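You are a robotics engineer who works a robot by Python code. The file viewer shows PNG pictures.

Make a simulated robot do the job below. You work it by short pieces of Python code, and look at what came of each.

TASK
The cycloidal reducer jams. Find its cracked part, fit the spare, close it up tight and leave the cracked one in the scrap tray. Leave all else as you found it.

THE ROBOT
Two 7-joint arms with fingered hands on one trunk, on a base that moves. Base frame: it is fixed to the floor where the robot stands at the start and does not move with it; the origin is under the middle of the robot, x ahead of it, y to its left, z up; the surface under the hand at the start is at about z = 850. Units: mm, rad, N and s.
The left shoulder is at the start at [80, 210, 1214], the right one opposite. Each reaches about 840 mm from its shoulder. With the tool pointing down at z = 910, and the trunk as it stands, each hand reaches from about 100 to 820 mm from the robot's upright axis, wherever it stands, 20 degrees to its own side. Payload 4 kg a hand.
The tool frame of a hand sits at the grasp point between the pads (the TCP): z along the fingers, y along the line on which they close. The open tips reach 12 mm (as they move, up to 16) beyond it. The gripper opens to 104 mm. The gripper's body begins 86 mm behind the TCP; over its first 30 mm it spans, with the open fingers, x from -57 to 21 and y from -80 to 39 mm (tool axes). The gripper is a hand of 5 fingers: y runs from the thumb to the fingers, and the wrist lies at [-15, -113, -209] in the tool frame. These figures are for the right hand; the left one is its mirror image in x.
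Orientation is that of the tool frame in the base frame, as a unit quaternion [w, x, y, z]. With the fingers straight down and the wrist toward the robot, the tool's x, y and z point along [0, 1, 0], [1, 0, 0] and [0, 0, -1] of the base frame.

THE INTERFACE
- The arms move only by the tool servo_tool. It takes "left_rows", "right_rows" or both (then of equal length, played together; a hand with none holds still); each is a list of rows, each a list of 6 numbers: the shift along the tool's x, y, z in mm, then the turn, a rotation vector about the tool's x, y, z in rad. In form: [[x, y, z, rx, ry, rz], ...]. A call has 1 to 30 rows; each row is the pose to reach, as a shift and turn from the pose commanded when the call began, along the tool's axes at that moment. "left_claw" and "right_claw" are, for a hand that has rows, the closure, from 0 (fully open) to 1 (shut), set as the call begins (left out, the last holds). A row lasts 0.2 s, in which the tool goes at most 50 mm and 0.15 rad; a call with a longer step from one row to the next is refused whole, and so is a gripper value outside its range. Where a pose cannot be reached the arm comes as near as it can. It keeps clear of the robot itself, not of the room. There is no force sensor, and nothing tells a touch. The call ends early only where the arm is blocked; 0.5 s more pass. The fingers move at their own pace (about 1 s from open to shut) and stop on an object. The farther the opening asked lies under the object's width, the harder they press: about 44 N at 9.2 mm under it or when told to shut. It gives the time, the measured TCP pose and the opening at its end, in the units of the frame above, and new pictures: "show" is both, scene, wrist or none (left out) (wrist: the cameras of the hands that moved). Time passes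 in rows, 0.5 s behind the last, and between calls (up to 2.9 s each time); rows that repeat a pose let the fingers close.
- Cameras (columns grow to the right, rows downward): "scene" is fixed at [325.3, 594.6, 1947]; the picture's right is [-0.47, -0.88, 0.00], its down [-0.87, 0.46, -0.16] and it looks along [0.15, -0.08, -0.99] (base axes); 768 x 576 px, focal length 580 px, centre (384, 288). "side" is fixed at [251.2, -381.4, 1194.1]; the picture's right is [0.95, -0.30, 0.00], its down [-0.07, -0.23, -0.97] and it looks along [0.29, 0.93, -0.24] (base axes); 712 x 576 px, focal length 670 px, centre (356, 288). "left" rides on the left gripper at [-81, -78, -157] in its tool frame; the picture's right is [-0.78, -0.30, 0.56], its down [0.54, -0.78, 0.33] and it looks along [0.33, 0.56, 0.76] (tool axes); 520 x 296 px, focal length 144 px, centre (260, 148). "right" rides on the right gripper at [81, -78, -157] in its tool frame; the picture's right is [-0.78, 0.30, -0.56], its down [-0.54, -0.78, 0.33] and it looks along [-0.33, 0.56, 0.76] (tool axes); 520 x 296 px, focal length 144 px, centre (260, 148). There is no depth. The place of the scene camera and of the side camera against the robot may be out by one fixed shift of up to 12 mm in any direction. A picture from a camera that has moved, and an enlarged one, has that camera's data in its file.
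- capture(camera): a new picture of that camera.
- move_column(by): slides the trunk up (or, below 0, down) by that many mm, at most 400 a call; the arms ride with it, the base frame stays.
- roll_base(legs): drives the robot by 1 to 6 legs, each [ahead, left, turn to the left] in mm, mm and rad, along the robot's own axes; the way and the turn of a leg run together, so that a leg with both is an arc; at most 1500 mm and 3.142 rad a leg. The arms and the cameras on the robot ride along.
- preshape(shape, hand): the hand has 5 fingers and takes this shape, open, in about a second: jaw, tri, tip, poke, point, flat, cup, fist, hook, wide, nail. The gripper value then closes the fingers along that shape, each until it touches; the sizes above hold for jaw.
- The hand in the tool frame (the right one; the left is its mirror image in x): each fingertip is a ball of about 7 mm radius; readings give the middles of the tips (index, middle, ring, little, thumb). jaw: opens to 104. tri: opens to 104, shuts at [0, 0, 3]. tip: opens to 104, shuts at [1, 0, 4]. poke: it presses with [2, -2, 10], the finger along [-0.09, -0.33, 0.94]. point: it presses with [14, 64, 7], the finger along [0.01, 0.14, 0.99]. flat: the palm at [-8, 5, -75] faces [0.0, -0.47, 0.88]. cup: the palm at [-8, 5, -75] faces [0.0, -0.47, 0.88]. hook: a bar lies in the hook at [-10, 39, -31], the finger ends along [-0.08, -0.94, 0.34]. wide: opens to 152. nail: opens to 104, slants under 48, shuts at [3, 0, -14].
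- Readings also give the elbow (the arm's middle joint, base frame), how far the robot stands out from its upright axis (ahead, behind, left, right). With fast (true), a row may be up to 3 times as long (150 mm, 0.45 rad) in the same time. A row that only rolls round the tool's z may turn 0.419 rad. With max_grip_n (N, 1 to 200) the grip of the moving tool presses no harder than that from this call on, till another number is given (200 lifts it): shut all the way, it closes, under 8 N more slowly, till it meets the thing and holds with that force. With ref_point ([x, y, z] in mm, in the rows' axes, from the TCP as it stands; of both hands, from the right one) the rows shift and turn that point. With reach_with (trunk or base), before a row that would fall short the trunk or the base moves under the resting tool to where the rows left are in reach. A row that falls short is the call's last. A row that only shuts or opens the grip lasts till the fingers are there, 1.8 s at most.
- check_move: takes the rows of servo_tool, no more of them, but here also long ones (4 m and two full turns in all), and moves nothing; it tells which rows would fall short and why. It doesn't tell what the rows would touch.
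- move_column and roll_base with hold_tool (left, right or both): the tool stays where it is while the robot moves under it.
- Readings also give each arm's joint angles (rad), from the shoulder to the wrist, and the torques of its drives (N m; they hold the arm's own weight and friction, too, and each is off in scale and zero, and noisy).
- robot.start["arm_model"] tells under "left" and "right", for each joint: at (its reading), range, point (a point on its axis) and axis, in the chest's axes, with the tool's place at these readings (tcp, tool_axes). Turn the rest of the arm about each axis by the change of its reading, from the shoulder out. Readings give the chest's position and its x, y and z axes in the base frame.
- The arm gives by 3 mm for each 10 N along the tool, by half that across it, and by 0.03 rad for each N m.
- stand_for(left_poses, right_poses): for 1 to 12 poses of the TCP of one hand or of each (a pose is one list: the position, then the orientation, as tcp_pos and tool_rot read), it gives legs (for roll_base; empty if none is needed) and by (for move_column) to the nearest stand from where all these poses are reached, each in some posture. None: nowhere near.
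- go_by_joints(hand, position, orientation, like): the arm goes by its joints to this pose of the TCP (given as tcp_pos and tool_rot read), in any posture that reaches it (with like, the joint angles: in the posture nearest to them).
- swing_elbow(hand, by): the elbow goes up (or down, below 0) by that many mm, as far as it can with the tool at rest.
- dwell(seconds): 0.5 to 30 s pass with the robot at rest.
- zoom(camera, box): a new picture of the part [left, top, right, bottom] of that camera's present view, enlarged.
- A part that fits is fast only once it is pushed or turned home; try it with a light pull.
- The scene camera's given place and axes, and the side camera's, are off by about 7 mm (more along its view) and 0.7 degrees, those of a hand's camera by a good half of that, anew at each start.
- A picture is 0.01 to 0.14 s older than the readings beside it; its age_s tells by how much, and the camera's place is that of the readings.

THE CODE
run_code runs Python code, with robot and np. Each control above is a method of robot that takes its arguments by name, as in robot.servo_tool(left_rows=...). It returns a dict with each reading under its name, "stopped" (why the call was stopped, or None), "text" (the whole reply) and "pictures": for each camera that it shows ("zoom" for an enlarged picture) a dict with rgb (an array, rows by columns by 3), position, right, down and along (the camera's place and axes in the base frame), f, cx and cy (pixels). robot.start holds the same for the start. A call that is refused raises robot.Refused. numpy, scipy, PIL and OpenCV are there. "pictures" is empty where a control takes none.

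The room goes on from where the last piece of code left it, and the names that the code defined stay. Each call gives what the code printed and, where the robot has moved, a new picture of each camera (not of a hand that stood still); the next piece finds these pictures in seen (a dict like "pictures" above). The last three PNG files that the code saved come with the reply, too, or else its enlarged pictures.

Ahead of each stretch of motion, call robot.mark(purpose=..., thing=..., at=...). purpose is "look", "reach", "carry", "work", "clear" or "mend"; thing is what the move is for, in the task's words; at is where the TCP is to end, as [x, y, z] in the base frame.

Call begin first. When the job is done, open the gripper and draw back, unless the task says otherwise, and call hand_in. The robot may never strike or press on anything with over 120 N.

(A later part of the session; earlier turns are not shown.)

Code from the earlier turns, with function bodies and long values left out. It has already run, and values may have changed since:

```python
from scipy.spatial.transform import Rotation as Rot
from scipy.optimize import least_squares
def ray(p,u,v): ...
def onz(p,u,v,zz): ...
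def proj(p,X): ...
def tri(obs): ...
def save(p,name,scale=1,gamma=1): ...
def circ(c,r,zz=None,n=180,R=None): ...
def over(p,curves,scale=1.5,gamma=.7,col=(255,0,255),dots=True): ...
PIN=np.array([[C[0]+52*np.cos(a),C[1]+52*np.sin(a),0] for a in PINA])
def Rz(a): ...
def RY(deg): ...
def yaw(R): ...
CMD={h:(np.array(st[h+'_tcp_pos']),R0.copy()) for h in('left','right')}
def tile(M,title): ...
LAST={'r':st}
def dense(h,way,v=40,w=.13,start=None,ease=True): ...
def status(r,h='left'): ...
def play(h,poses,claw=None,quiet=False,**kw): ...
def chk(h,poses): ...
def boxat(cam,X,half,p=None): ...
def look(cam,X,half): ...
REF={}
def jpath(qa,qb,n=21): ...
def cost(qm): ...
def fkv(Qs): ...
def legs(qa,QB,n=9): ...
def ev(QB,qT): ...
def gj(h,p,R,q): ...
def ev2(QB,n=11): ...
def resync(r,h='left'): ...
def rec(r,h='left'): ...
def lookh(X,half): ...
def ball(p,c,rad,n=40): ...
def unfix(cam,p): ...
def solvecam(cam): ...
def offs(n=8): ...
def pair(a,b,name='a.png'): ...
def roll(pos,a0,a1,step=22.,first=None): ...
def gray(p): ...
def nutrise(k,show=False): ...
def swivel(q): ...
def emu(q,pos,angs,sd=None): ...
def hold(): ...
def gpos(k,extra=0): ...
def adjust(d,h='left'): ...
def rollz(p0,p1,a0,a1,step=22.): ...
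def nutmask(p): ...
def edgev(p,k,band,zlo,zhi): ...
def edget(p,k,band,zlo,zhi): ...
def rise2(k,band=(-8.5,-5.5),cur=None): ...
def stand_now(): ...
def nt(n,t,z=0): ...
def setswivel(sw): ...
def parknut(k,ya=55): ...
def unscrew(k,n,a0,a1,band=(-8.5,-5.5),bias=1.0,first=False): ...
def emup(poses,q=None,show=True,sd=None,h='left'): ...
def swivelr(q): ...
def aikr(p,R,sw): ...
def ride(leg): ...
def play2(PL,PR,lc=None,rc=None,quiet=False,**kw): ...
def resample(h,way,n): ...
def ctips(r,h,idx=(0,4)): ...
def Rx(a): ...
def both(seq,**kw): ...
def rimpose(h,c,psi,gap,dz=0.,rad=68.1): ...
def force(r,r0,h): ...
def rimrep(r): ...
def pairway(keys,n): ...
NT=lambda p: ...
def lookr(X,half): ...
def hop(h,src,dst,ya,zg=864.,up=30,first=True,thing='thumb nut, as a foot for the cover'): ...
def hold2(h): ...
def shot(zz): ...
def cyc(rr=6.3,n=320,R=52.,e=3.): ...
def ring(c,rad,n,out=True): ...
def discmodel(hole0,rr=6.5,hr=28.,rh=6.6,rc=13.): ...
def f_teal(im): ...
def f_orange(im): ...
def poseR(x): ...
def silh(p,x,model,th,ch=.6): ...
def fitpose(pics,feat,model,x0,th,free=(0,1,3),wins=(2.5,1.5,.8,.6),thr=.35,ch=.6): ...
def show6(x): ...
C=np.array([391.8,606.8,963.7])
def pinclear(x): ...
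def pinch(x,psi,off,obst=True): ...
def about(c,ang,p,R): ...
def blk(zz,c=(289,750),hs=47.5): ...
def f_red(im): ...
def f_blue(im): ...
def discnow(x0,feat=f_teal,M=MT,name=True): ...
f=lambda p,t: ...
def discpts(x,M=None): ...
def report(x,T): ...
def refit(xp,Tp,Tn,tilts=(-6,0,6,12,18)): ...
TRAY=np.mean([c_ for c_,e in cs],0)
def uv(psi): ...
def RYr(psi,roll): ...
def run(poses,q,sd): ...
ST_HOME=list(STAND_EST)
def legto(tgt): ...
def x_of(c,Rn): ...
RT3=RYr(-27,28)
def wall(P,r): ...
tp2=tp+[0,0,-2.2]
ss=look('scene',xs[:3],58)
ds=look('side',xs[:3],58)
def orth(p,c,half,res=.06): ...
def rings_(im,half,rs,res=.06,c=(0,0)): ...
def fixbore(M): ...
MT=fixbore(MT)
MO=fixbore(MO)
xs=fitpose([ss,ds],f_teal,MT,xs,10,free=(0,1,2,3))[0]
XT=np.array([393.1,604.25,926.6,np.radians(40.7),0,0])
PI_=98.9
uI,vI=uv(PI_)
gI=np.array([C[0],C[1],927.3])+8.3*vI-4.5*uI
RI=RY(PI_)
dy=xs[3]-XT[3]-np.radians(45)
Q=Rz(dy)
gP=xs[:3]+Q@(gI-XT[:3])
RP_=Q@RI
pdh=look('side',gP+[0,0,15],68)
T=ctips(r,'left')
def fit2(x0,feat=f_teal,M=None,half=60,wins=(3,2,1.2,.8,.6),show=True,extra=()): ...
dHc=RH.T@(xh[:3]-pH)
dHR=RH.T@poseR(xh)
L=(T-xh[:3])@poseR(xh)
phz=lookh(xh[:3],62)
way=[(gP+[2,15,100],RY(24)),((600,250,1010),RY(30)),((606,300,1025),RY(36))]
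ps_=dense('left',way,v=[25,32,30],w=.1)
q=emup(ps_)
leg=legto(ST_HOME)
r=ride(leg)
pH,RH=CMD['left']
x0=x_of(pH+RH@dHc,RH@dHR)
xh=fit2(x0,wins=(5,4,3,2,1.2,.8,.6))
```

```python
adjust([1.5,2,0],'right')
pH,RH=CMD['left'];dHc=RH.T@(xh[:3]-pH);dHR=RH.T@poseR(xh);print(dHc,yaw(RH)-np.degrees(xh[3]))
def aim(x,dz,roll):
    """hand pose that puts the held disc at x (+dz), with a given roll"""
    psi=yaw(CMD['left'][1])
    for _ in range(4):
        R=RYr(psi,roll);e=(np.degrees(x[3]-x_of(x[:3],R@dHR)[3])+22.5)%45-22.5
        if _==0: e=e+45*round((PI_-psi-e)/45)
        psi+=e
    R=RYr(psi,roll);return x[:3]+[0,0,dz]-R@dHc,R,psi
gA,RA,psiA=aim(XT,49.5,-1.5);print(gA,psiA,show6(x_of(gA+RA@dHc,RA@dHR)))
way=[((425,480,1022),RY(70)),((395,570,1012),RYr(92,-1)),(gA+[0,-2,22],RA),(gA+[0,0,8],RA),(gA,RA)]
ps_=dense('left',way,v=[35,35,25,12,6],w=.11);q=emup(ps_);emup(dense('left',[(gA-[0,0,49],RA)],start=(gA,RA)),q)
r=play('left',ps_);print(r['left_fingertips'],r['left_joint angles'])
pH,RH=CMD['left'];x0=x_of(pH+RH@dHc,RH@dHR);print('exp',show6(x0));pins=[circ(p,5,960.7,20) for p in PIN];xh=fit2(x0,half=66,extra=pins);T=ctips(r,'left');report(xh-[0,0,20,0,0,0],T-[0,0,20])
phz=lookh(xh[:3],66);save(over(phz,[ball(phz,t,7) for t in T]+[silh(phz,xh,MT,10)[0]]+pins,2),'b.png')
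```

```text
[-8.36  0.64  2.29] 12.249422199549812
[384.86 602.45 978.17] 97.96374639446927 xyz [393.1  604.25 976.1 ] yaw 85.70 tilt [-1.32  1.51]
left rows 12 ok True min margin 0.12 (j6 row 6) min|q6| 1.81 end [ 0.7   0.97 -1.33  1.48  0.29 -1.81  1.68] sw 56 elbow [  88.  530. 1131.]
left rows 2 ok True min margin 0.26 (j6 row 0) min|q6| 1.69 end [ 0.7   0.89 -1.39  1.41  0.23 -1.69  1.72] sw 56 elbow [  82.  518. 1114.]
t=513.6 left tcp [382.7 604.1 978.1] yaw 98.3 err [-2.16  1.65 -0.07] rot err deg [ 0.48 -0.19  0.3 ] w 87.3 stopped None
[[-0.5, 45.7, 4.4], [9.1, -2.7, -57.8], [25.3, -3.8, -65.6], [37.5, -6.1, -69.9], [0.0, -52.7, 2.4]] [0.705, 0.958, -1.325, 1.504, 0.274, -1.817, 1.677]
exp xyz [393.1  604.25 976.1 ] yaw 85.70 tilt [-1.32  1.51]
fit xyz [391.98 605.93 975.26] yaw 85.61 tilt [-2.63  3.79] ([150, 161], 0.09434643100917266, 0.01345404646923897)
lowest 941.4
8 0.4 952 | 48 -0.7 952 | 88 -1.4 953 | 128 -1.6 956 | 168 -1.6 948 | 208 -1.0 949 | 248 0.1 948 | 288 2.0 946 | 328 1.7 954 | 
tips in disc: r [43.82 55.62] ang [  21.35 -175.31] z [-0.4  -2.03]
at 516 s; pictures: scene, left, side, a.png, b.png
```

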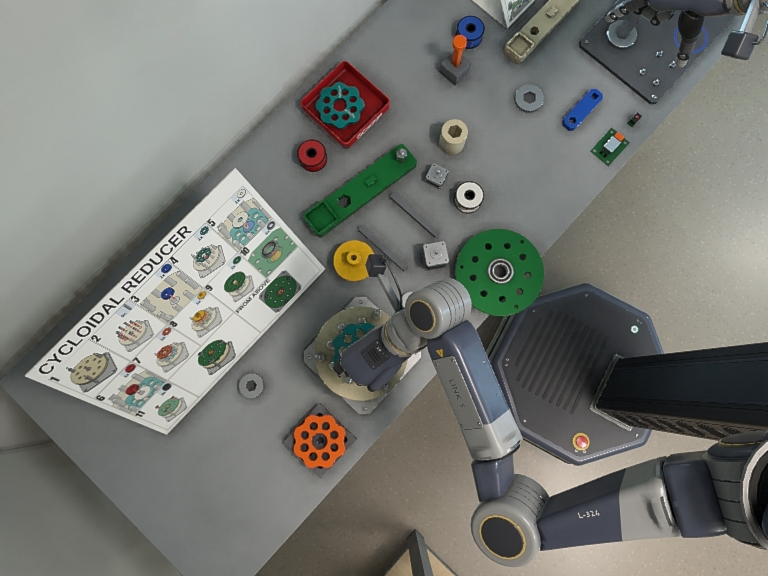

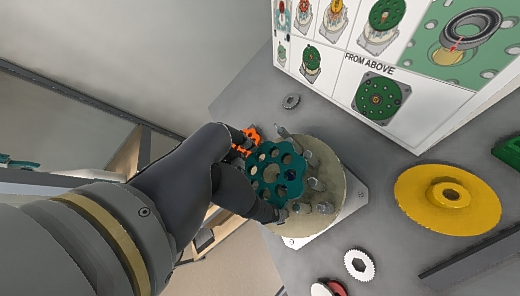

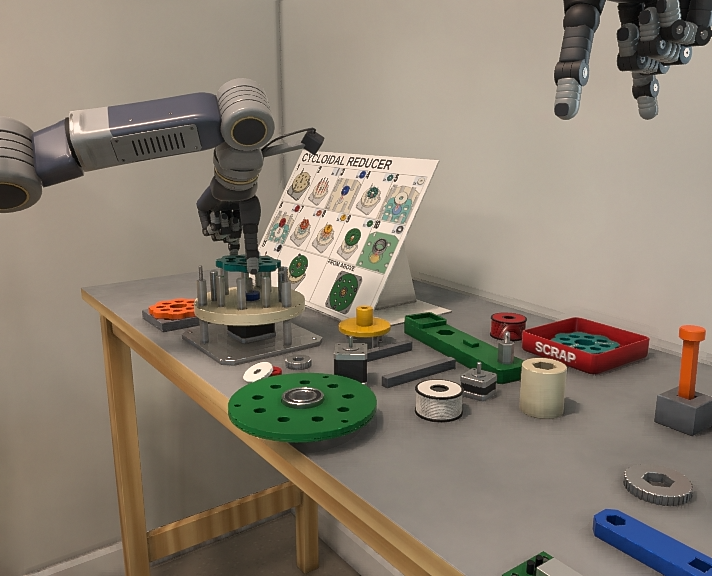

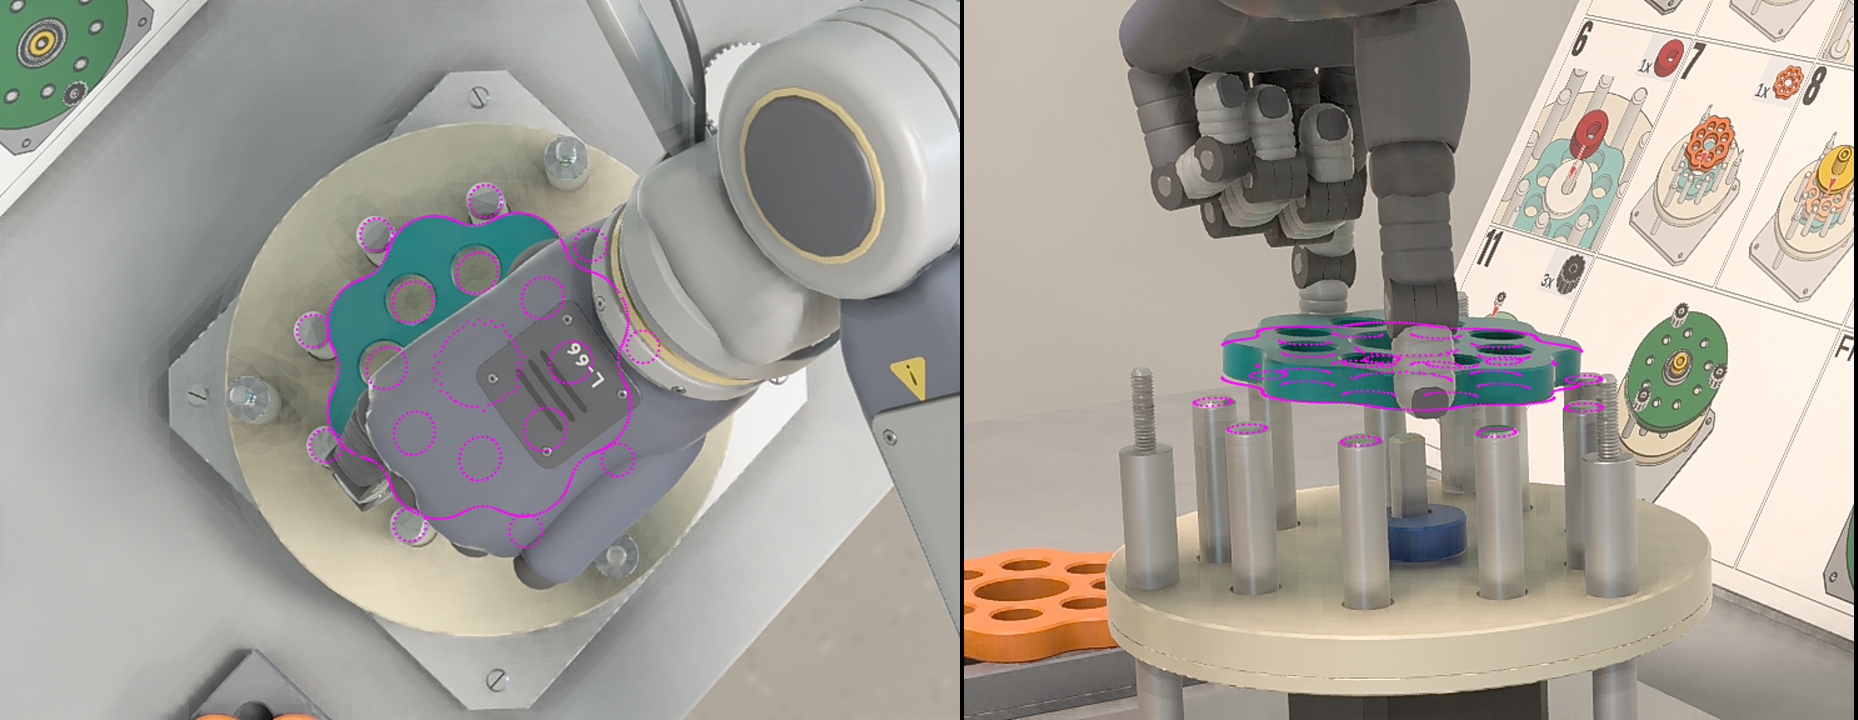

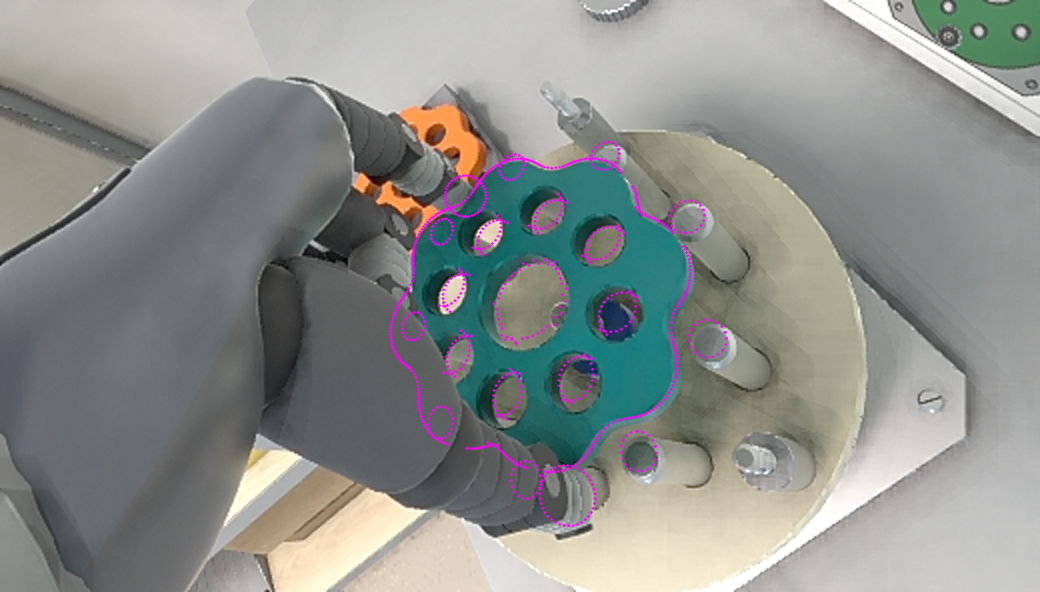

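```python
pH,RH=CMD['left'];pT=pH+[-1.6,1.6,0]
kc=pT+RH@np.array([30,5,-40.])
k1=look('side',kc,42);k2=lookh(kc,50);k4=look('scene',kc,50)
try:
    k3=lookr(kc,60);save(over(k3,[],2,gamma=.55),'c.png')
except Exception as e: print(e)
save(over(k1,[],1.5,gamma=.5),'a.png');pair(over(k2,[],2,gamma=.5),over(k4,[],1,gamma=.5),'b.png')
```

```text
at 519 s; pictures: c.png, a.png, b.png
```

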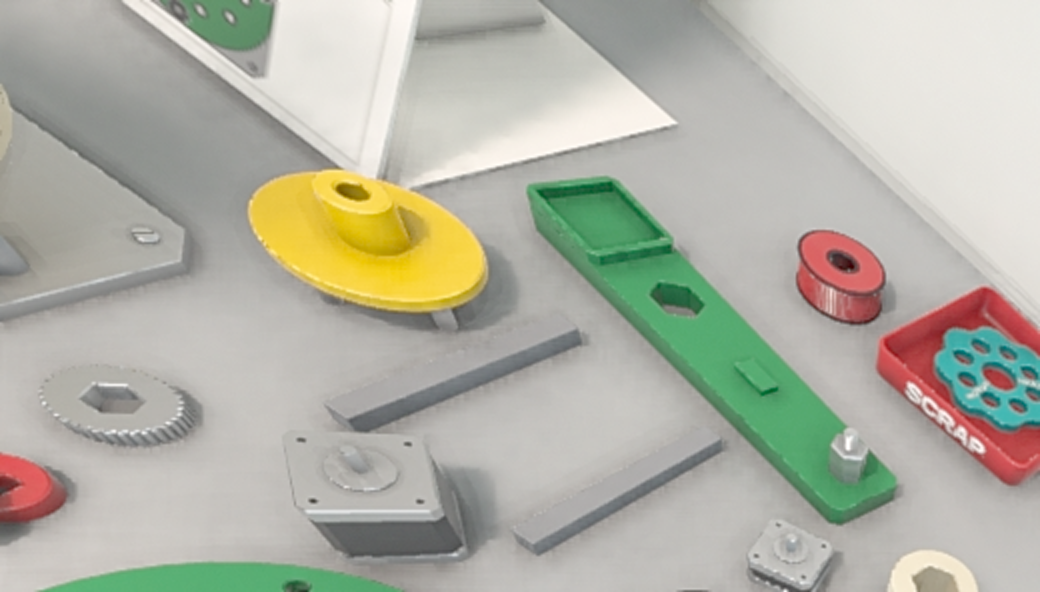

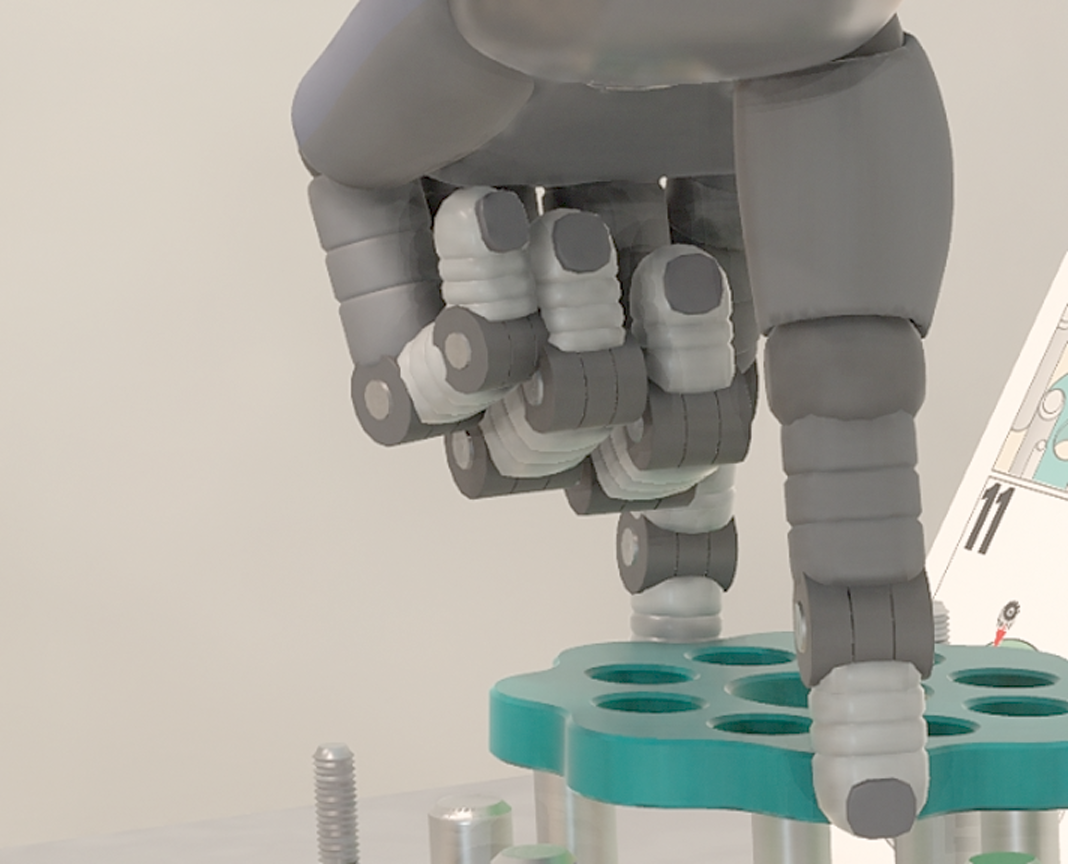

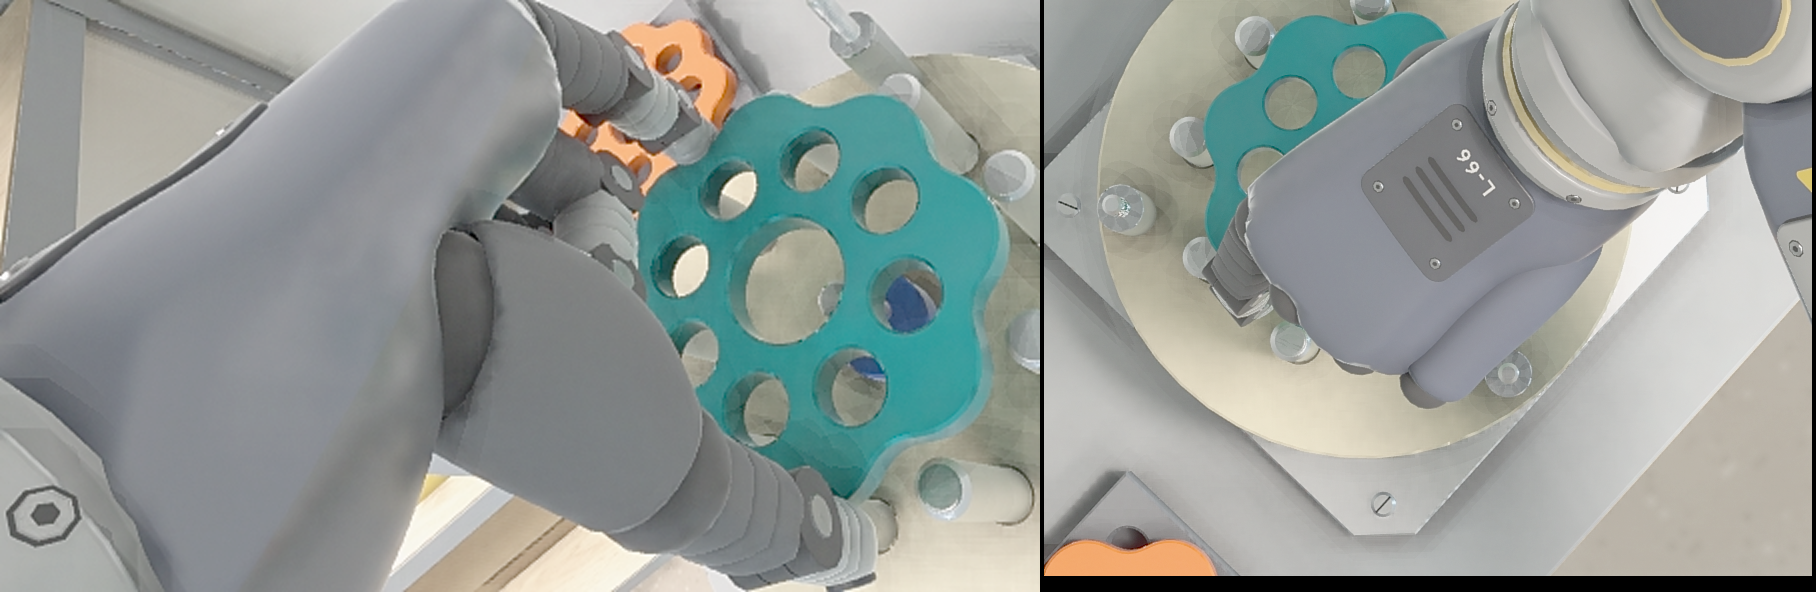

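```python
def tool(X): return RH.T@(X-pT)
def onplane(p,u,v,ax,val):
    o_=tool(p['position']);d=RH.T@ray(p,u,v);return o_+d*(val-o_[ax])/d[ax]
k2t=dict(k2);k2t['position']=k2['position']+(pT-np.array(r['left_tcp_pos']))*0
for nm,(a,b) in {'midPIP':((580,483),(622,178)),'midDIP':((636,428),(622,272)),'idxDIP':((628,548),(686,108)),'thIP':((800,622),(820,515))}.items():
    def res(x): return np.r_[proj(k1,pT+RH@(x+[7.5,0,0]))*1.5-a,(proj(k2,pT+RH@(x-[7.5,0,0]))*2-b)*1.5]
    s_=least_squares(res,[5,10,-25.]);print(nm,s_.x.round(1),s_.fun.round(0))
for nm,a,ys in (('litPIP',(377,399),(5,12,19)),('litDIP',(457,350),(-14,-8,-2)),('ringPIP',(462,452),(12,18,24)),('ringDIP',(533,390),(-12,-6))):
    print(nm,[onplane(k1,a[0]/1.5,a[1]/1.5,1,y).round(1) for y in ys])
for nm,a in (('lit',(482,228)),('ring',(575,250)),('mid',(682,290))): print(nm,onplane(k1,a[0]/1.5,a[1]/1.5,1,-4).round(1))
print('lit MCP',[tool(onz(k4,1424-1044,385,zz)).round(1) for zz in (1040,1050,1060)])
```

```text
midPIP [ 12.1  23.8 -28.8] [-2. -2.  2.  0.]
midDIP [ 10.2  -4.  -40.9] [-1. -1.  1.  0.]
idxDIP [  0.2  42.6 -14.1] [ 4.  3. -5. -0.]
thIP [ -0.2 -53.1 -19.5] [ 14.   7. -14.   0.]
litPIP [array([ 51.8,   5. , -46.9]), array([ 50.3,  12. , -45.7]), array([ 48.8,  19. , -44.5])]
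litDIP [array([ 44.3, -14. , -55.9]), array([ 43. ,  -8. , -54.9]), array([ 41.6,  -2. , -53.9])]
ringPIP [array([ 38.9,  12. , -37. ]), array([ 37.5,  18. , -35.9]), array([ 36.1,  24. , -34.8])]
ringDIP [array([ 33.7, -12. , -49. ]), array([ 32.3,  -6. , -48. ])]
lit [ 37.2  -4.  -71. ]
ring [ 24.4  -4.  -66.8]
mid [  9.5  -4.  -59.8]
lit MCP [array([ 50.1,  20.6, -63.2]), array([ 49.9,  20.4, -73.2]), array([ 49.7,  20.2, -83.2])]
at 519 s; pictures: none, as the robot has not moved
```

```python
def RYrp(psi,roll,pitch): return Rot.from_rotvec(np.radians(pitch)*uv(psi)[1]).as_matrix()@RYr(psi,roll)
def grab(x):
    global dHc,dHR
    pH,RH=CMD['left'];dHR=RH.T@poseR(x);dHc=RH.T@(x[:3]-pH)
def aim2(x,dz,roll,pitch,depth=5):
    psi=yaw(CMD['left'][1])
    for _ in range(3):
        R=RYrp(psi,roll,pitch);psi+=(np.degrees(x[3]-x_of(x[:3],R@dHR)[3])+22.5)%45-22.5
    R=RYrp(psi,roll,pitch);return x[:3]+[0,0,dz-depth]-R@(dHc-depth*dHR[:,2]),R
def expect(): pH,RH=CMD['left'];return x_of(pH+RH@dHc,RH@dHR)
def midc(x): return x[:3]-5*poseR(x)[:,2]
xh=fit2(xh,half=66,show=False);grab(xh)
a1=aim2(XT,48,-2.5,-2);a2=aim2(XT,44,-2.5,-2);a3=aim2(XT,35,-2.5,-2)
ps_=dense('left',[a1,a2,a3],v=[3,3,3]);q=emup(ps_)
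r0_=LAST['r'];r=play('left',ps_);print(r['left_fingertips'],force(r,r0_,'left'))
x0=expect();print('exp',show6(x0));xh=fit2(x0,half=66,extra=pins);print(midc(xh));report(xh,ctips(r,'left'))
```

```text
fit xyz [392.29 605.99 975.58] yaw 85.99 tilt [-2.62  3.56] ([151, 155], 0.09559602457193431, 0.019157758624323635)
left rows 7 ok True min margin 0.20 (j6 row 0) min|q6| 1.78 end [ 0.71  0.93 -1.37  1.5   0.23 -1.78  1.71] sw 56 elbow [  85.  524. 1121.]
t=523.1 left tcp [384.8 602.1 962.9] yaw 97.7 err [-1.07  1.4  -1.06] rot err deg [ 0.02 -0.05  0.09] w 86.8 stopped None
[[0.6, 46.3, 4.2], [9.1, -2.7, -57.8], [25.3, -3.8, -65.6], [37.5, -6.1, -69.9], [0.0, -52.7, 2.4]] [-0.77 -0.79  0.46]
exp xyz [393.35 604.29 961.59] yaw 85.70 tilt [-0.49  2.85]
fit xyz [393.48 603.28 962.31] yaw 85.15 tilt [-0.33  2.9 ] ([185, 90], 0.11907602747625377, 0.038063523877588074)
[393.23 603.25 957.31]
lowest 949.9
8 0.9 960 | 48 1.3 961 | 88 1.4 952 | 128 1.2 954 | 168 0.8 955 | 208 0.3 954 | 248 -0.3 953 | 288 -0.4 952 | 328 0.2 961 | 
tips in disc: r [45.63 54.67] ang [  22.91 -175.55] z [-1.41 -2.92]
at 523 s; pictures: scene, left, side, a.png
```

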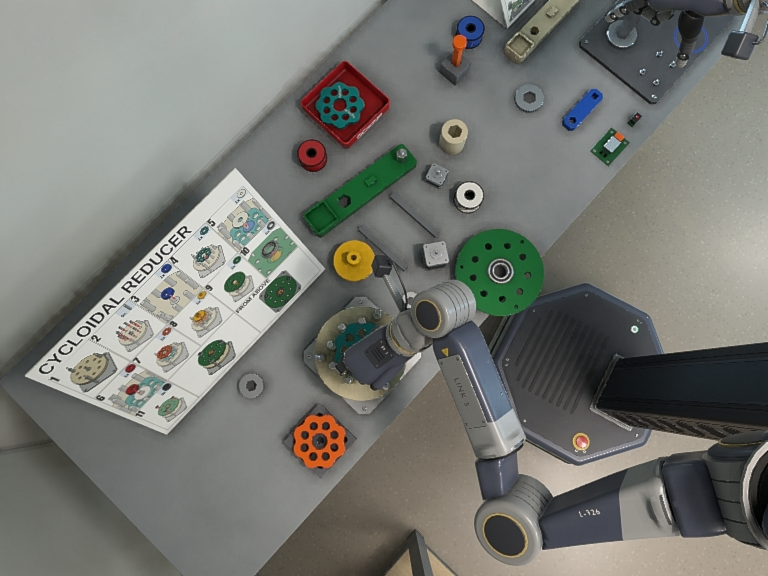

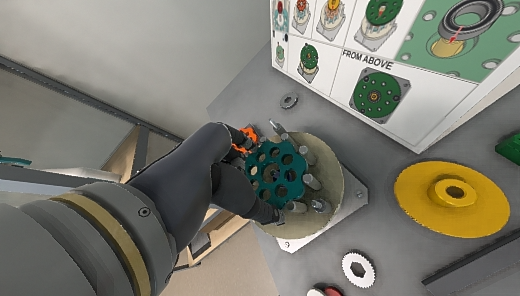

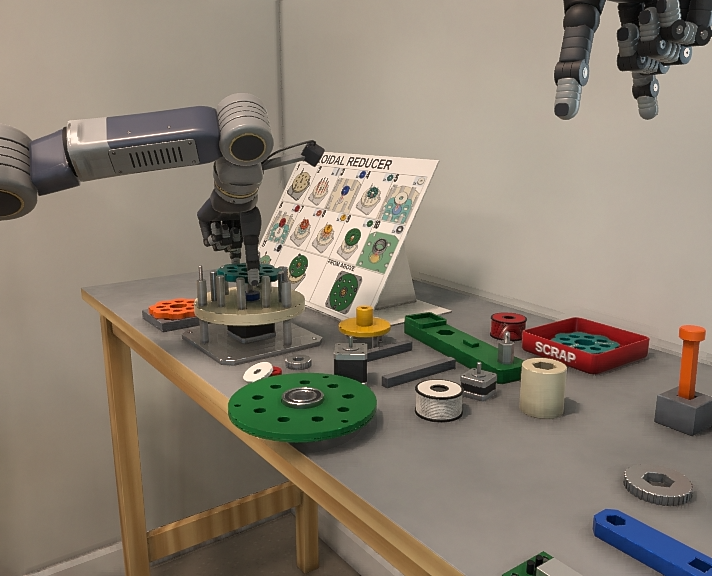

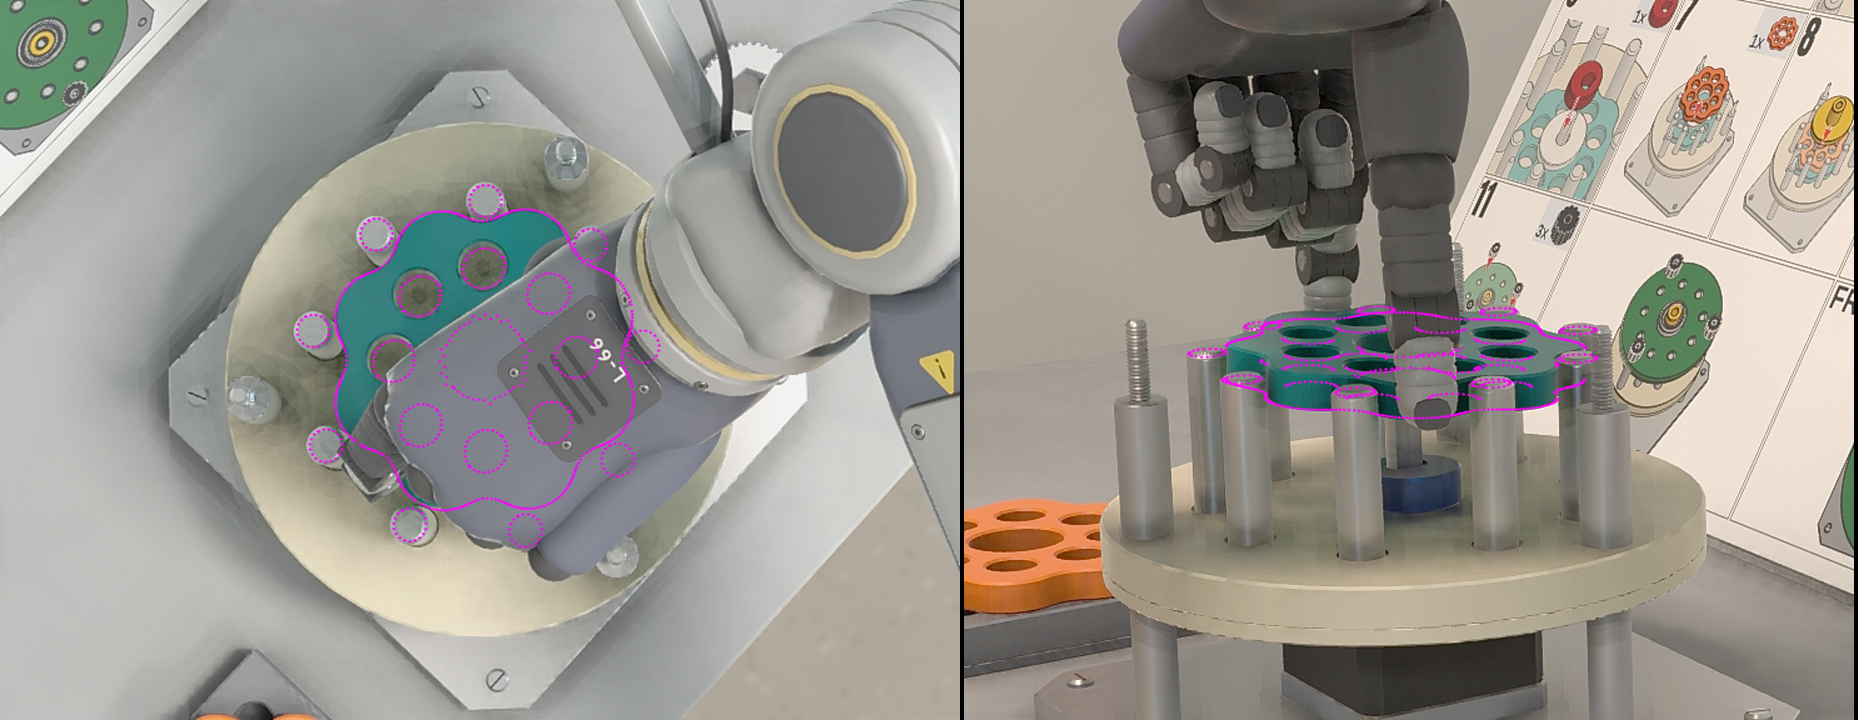

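```python
grab(xh)
a1=aim2(XT,30,-2.5,-2);a2=aim2(XT,13.5,-2.5,-2)
ps_=dense('left',[a1,a2],v=[3,4]);r=play('left',ps_);print(r['left_fingertips'],force(r,r0_,'left'))
x0=expect();print('exp',show6(x0));xh=fit2(x0,half=66,extra=pins);print(midc(xh));report(xh,ctips(r,'left'))
phz=lookh(xh[:3]-[0,0,5],30);save(over(phz,[],2,gamma=.6),'b.png')
```

```text
t=527.2 left tcp [383.4 602.8 941.7] yaw 98.3 err [-2.36  1.17 -0.05] rot err deg [ 0.01 -0.17  0.11] w 86.8 stopped None
[[0.6, 46.3, 4.2], [9.1, -2.7, -57.8], [25.3, -3.8, -65.6], [37.5, -6.1, -69.9], [0.0, -52.7, 2.4]] [-0.85 -0.83 -0.08]
exp xyz [393.35 604.28 940.09] yaw 85.70 tilt [-0.36  2.9 ]
fit xyz [393.88 604.46 939.56] yaw 85.70 tilt [-2.1   2.33] ([168, 71], 0.12355220244094818, 0.03988765307257594)
[393.68 604.27 934.57]
lowest 926.9
8 -0.3 937 | 48 -0.1 937 | 88 0.3 938 | 128 0.7 939 | 168 0.9 931 | 208 1.0 932 | 248 0.9 932 | 288 0.4 931 | 328 -0.3 939 | 
tips in disc: r [45.64 54.75] ang [  23.69 -176.12] z [ 0.55 -4.07]
at 529 s; pictures: scene, left, side, a.png, b.png
```

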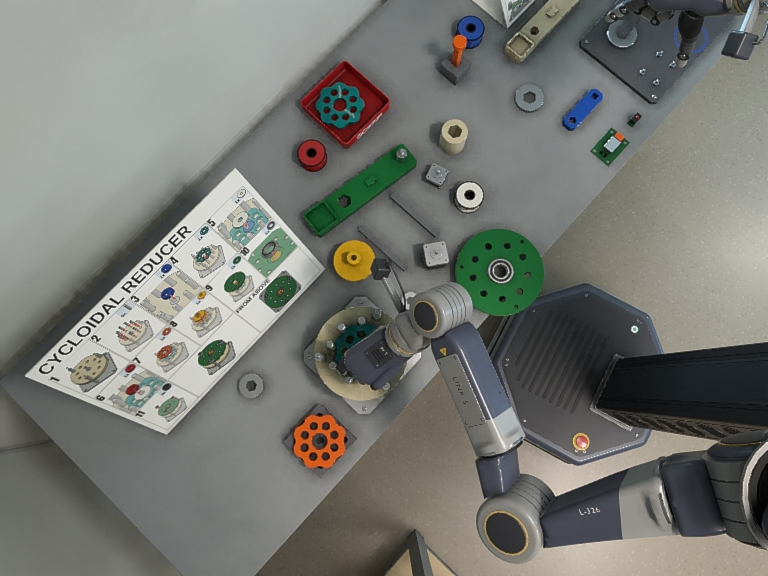

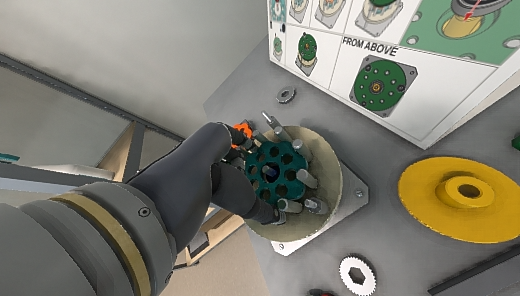

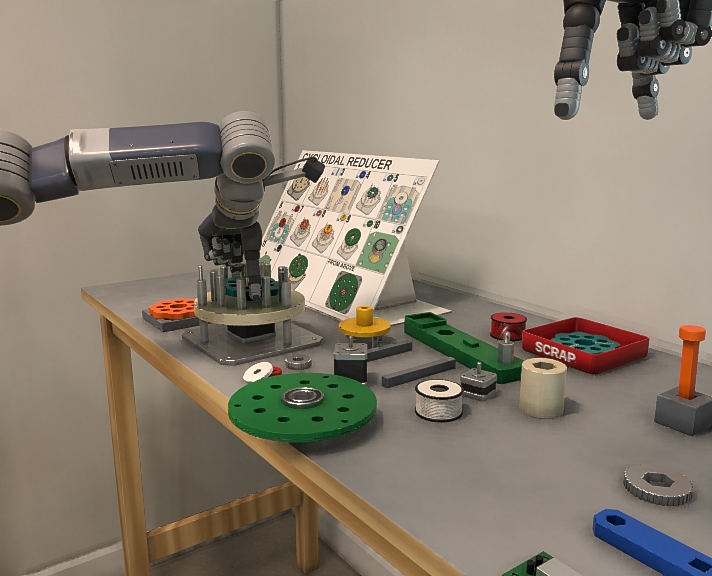

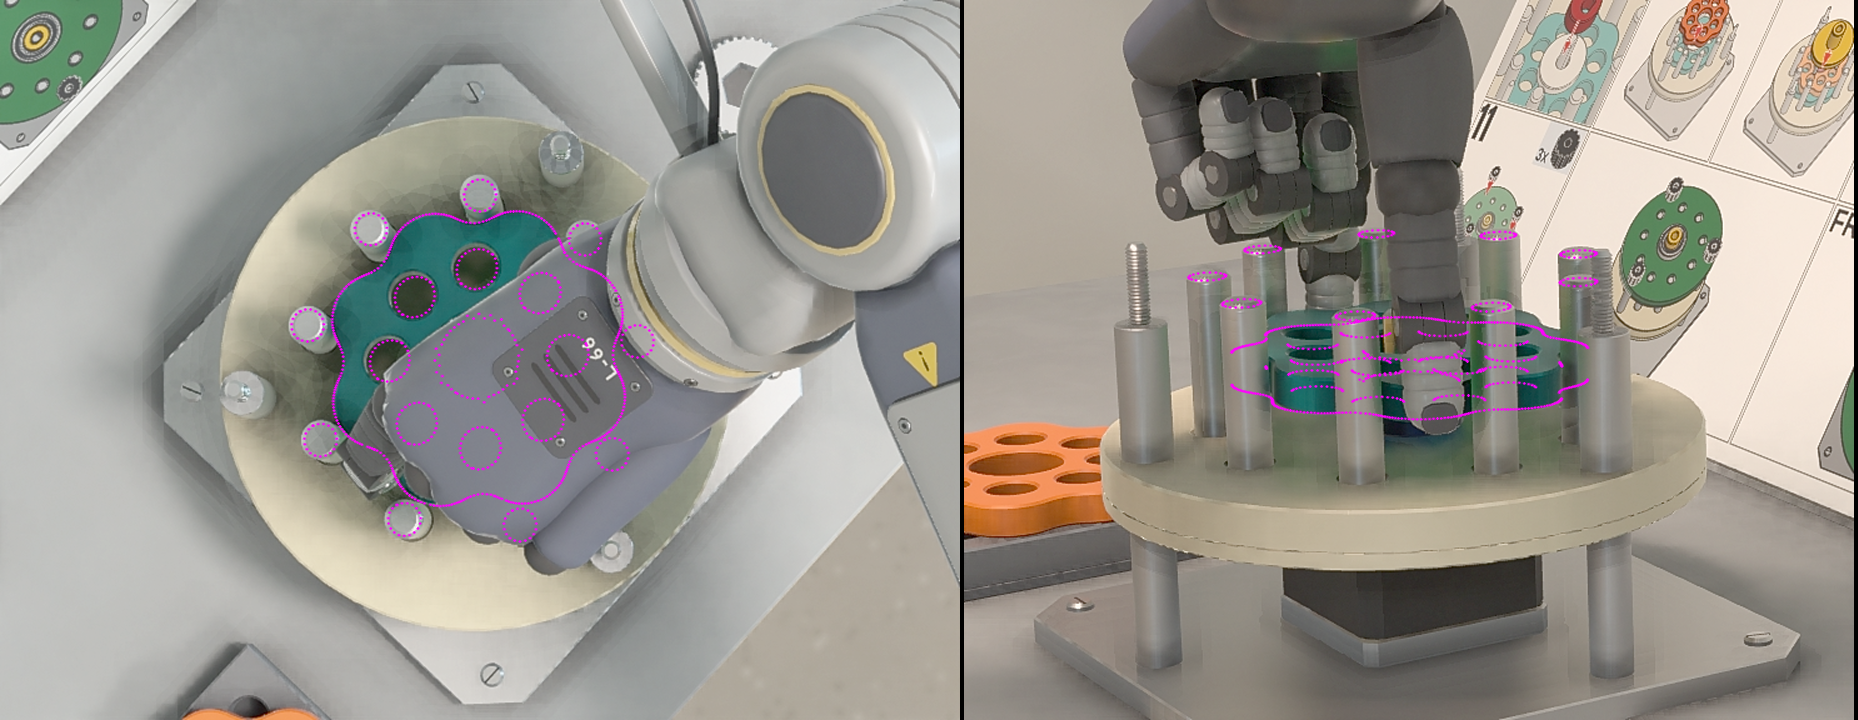

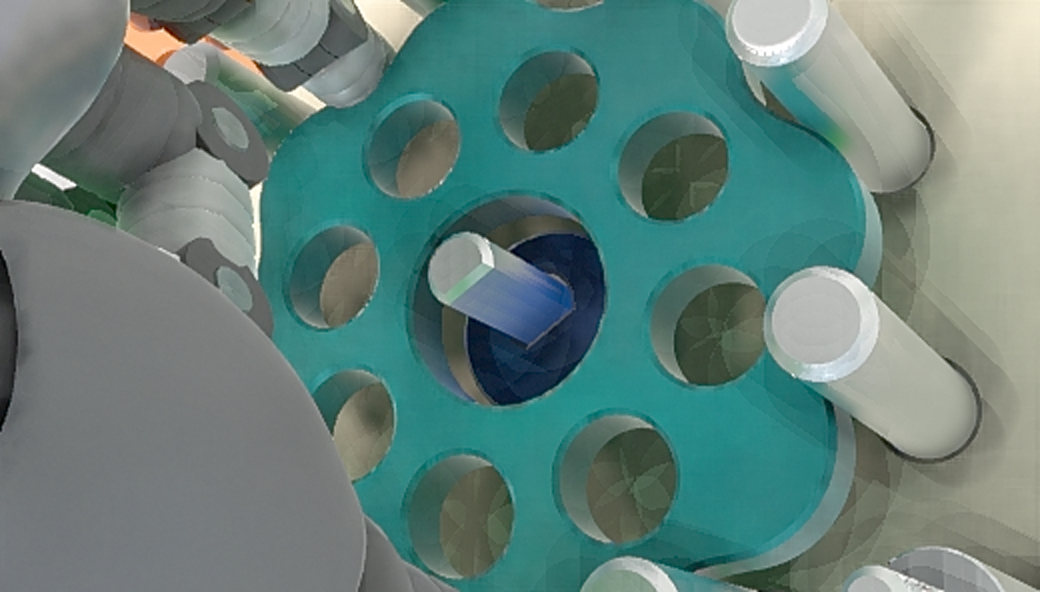

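```python
XTc=XT+[-.35,0,0,0,0,0]
b1=aim2(XTc,8,-2.5,-2);b2=aim2(XTc,4,-1.7,-2);b3=aim2(XTc,.3,-.5,-2)
r0_=LAST['r'];r=play('left',dense('left',[b1,b2,b3],v=[2,2,2]));print(r['left_fingertips'],force(r,r0_,'left'))
x0=np.r_[XT[:3],np.radians(85.7),0,0];xh=fit2(x0,half=66,extra=pins);print(midc(xh));report(xh,ctips(r,'left'))
phz=lookh(xh[:3]-[0,0,0],30);save(over(phz,[],2,gamma=.6),'b.png')
```

```text
t=533.9 left tcp [384.4 602.5 928.9] yaw 98.3 err [-1.24  0.84  0.09] rot err deg [-0.06 -0.34  0.14] w 86.8 stopped None
[[0.6, 46.3, 4.2], [9.1, -2.7, -57.8], [25.3, -3.8, -65.6], [37.5, -6.1, -69.9], [0.0, -52.7, 2.4]] [ 1.09 -0.59  0.32]
fit xyz [393.7  604.52 925.83] yaw 85.82 tilt [-2.26  0.9 ] ([152, 62], 0.11905937558814103, 0.029491116512420094)
[393.63 604.33 920.83]
lowest 913.8
8 -0.3 925 | 48 -0.2 924 | 88 0.2 924 | 128 0.5 925 | 168 0.9 926 | 208 1.1 917 | 248 1.0 918 | 288 0.4 917 | 328 -0.2 926 | 
tips in disc: r [45.57 54.83] ang [  23.65 -176.42] z [ 1.85 -3.43]
at 536 s; pictures: scene, left, side, a.png, b.png
```

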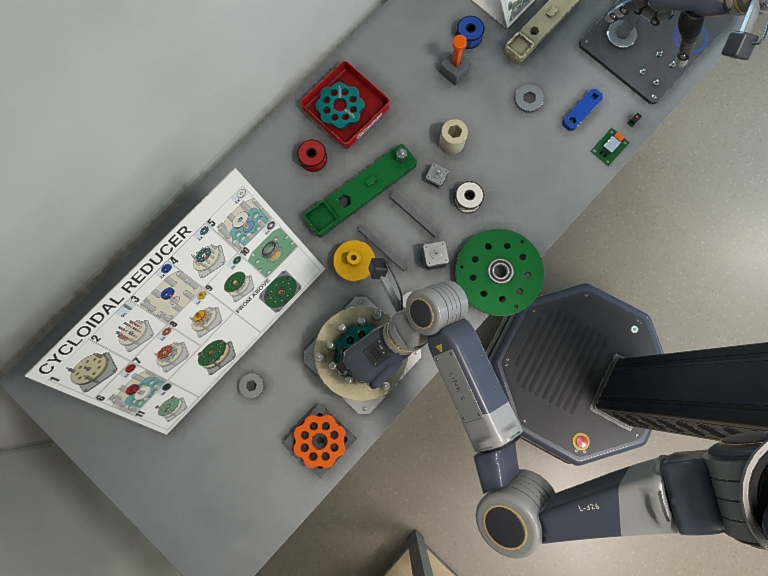

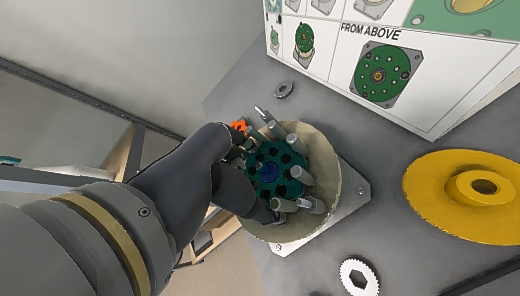

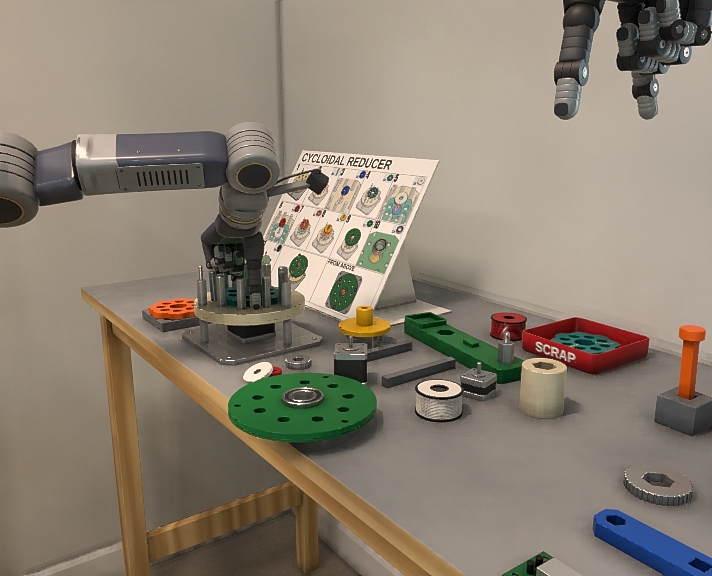

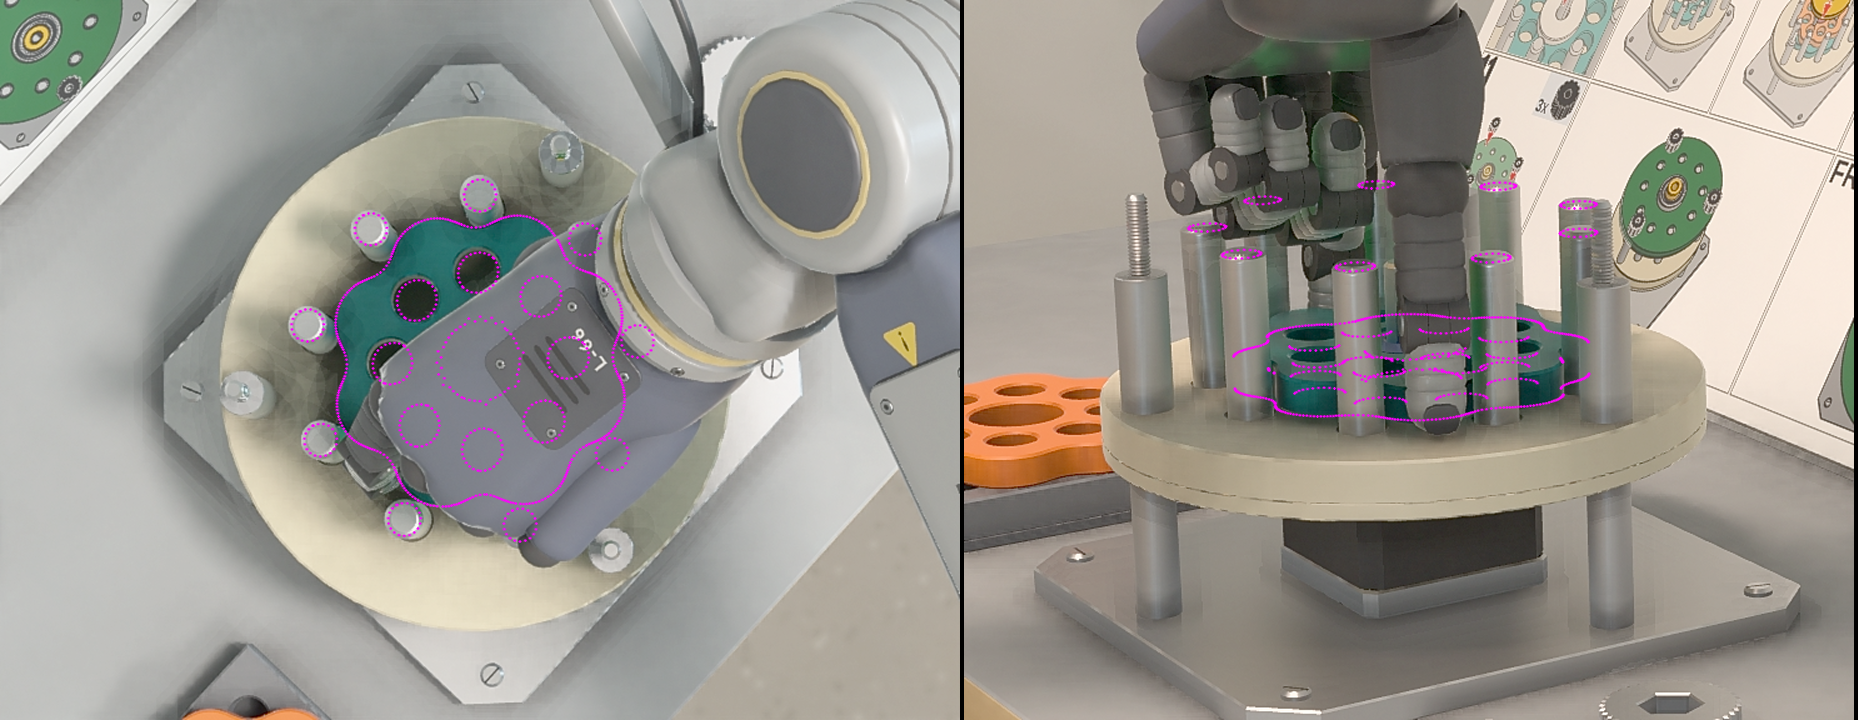

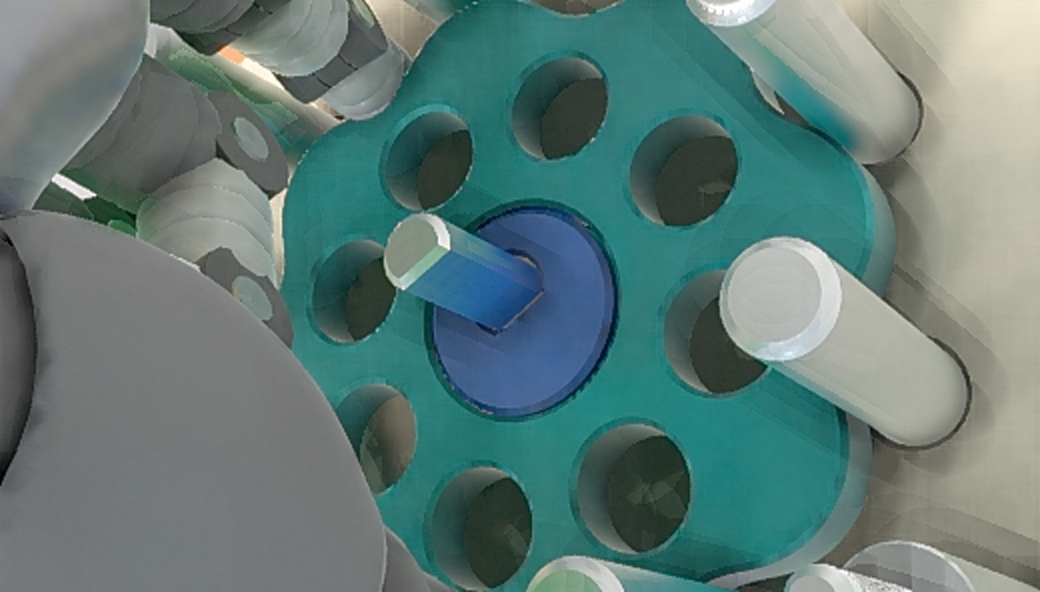

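```python
pH,RH=CMD['left']
robot.mark(purpose='clear',thing='spare disc',at=list(map(float,pH+[0,0,62])))
r=play('left',hold2('left'),claw=0.02);print(r['left_fingertips'])
Rup=RY(yaw(RH))
r=play('left',dense('left',[(pH+[0,0,12],RH),(pH+[0,0,45],Rup),(pH+[0,0,70],Rup)],v=[7,14,18]))
x0=np.r_[XT[:3],np.radians(85.7),0,0];a_=look('scene',x0[:3],60);b_=look('side',x0[:3],55)
o=fitpose([a_],f_teal,MT,x0,10);print(show6(o[0]),o[1:]);XTs=o[0]
pair(over(a_,[silh(a_,XTs,MT,10)[0]]+pins,1.2),over(b_,[silh(b_,XTs,MT,10)[0]]+pins,1.2),'a.png')
MS=ring((0,0),20,90)
def spc(x): return [circ(x[:3],19.5,None,90,poseR(x)),circ(x[:3]-4*poseR(x)[:,2],20,None,90,poseR(x)),circ(x[:3],6,None,30,poseR(x))]
sS,dS=REF['s_sp'],REF['d_sp']
X,e=tri([(sS,414,311),(dS,307,283)]);print(X,e)
ptsS=np.array([(502,308),(496,275),(478,246),(450,227),(494,345),(470,380),(440,400),(405,406),(370,396),(340,372),(324,340)])
ptsD=np.array([(177,340),(186,305),(215,268),(260,232),(320,203),(375,193),(418,201),(440,228),(425,275),(380,322),(320,358),(260,378),(205,378),(183,362)])
def res(v):
    x=np.r_[v[:3],0,v[3:]];c_=circ(x[:3],19.6,None,720,poseR(x));out=[]
    for p,pts_,w_ in ((sS,ptsS,1/4.5),(dS,ptsD,1/7.)):
        uv_=proj(p,c_);out+=[np.linalg.norm(uv_-q_,axis=1).min()*w_ for q_ in pts_]
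    return np.r_[out,(proj(sS,x[:3])-[414,311])/4.5,(proj(dS,x[:3])-[307,283])/7]
s_=least_squares(res,np.r_[X,.2,-.3],loss='soft_l1',f_scale=.3,diff_step=None,x_scale=[1,1,1,.03,.03]);xsp=np.r_[s_.x[:3],0,s_.x[3:]];print(show6(xsp),np.abs(s_.fun).round(1))
nz=poseR(xsp)[:,2];print('normal',nz,'tilt',np.degrees(np.arccos(nz[2])),'downhill',np.degrees(np.arctan2(nz[1],nz[0])),'lowest',spc(xsp)[1][:,2].min())
pair(over(sS,spc(xsp)+[circ((388.1,447.95,860),14)],1.2),over(dS,spc(xsp)+[circ((388.1,447.95,860),14)],1.2),'b.png')
```

```text
t=541.4 left tcp [384.8 602.3 928.8] yaw 98.3 err [-0.84  0.64 -0.01] rot err deg [-0.07 -0.22  0.14] w 89.3 stopped None
[[-1.5, 56.8, 1.9], [9.1, -4.1, -47.2], [25.2, -7.2, -54.7], [37.1, -8.3, -61.9], [0.4, -58.8, 1.0]]
t=543.3 left tcp [384.  602.5 999. ] yaw 98.3 err [-1.64  0.84  0.19] rot err deg [ 0.02 -0.34  0.14] w 89.3 stopped None
xyz [393.27 604.44 926.6 ] yaw 86.21 tilt [0. 0.] ([90], 0.09721944393297145, 0.016126332564473177)
[375.18 444.01 862.64] [np.float64(0.2628018420535162), np.float64(0.26280184205346413)]
xyz [374.91 444.14 862.32] yaw 0.00 tilt [  6.94 -23.56] [0.3 0.2 0.1 0.1 0.3 0.2 0.3 0.2 0.1 0.6 1.2 0.3 0.1 0.1 0.1 0.2 0.1 0.  0.2 0.1 0.1 0.  0.1 0.4 0.1 0.1 0.6 0.  0.3]
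normal [-0.4  -0.12  0.91] tilt 24.56537882400789 downhill -163.58233926480173 lowest 850.3672182086622
at 544 s; pictures: scene, left, side, a.png, b.png
```

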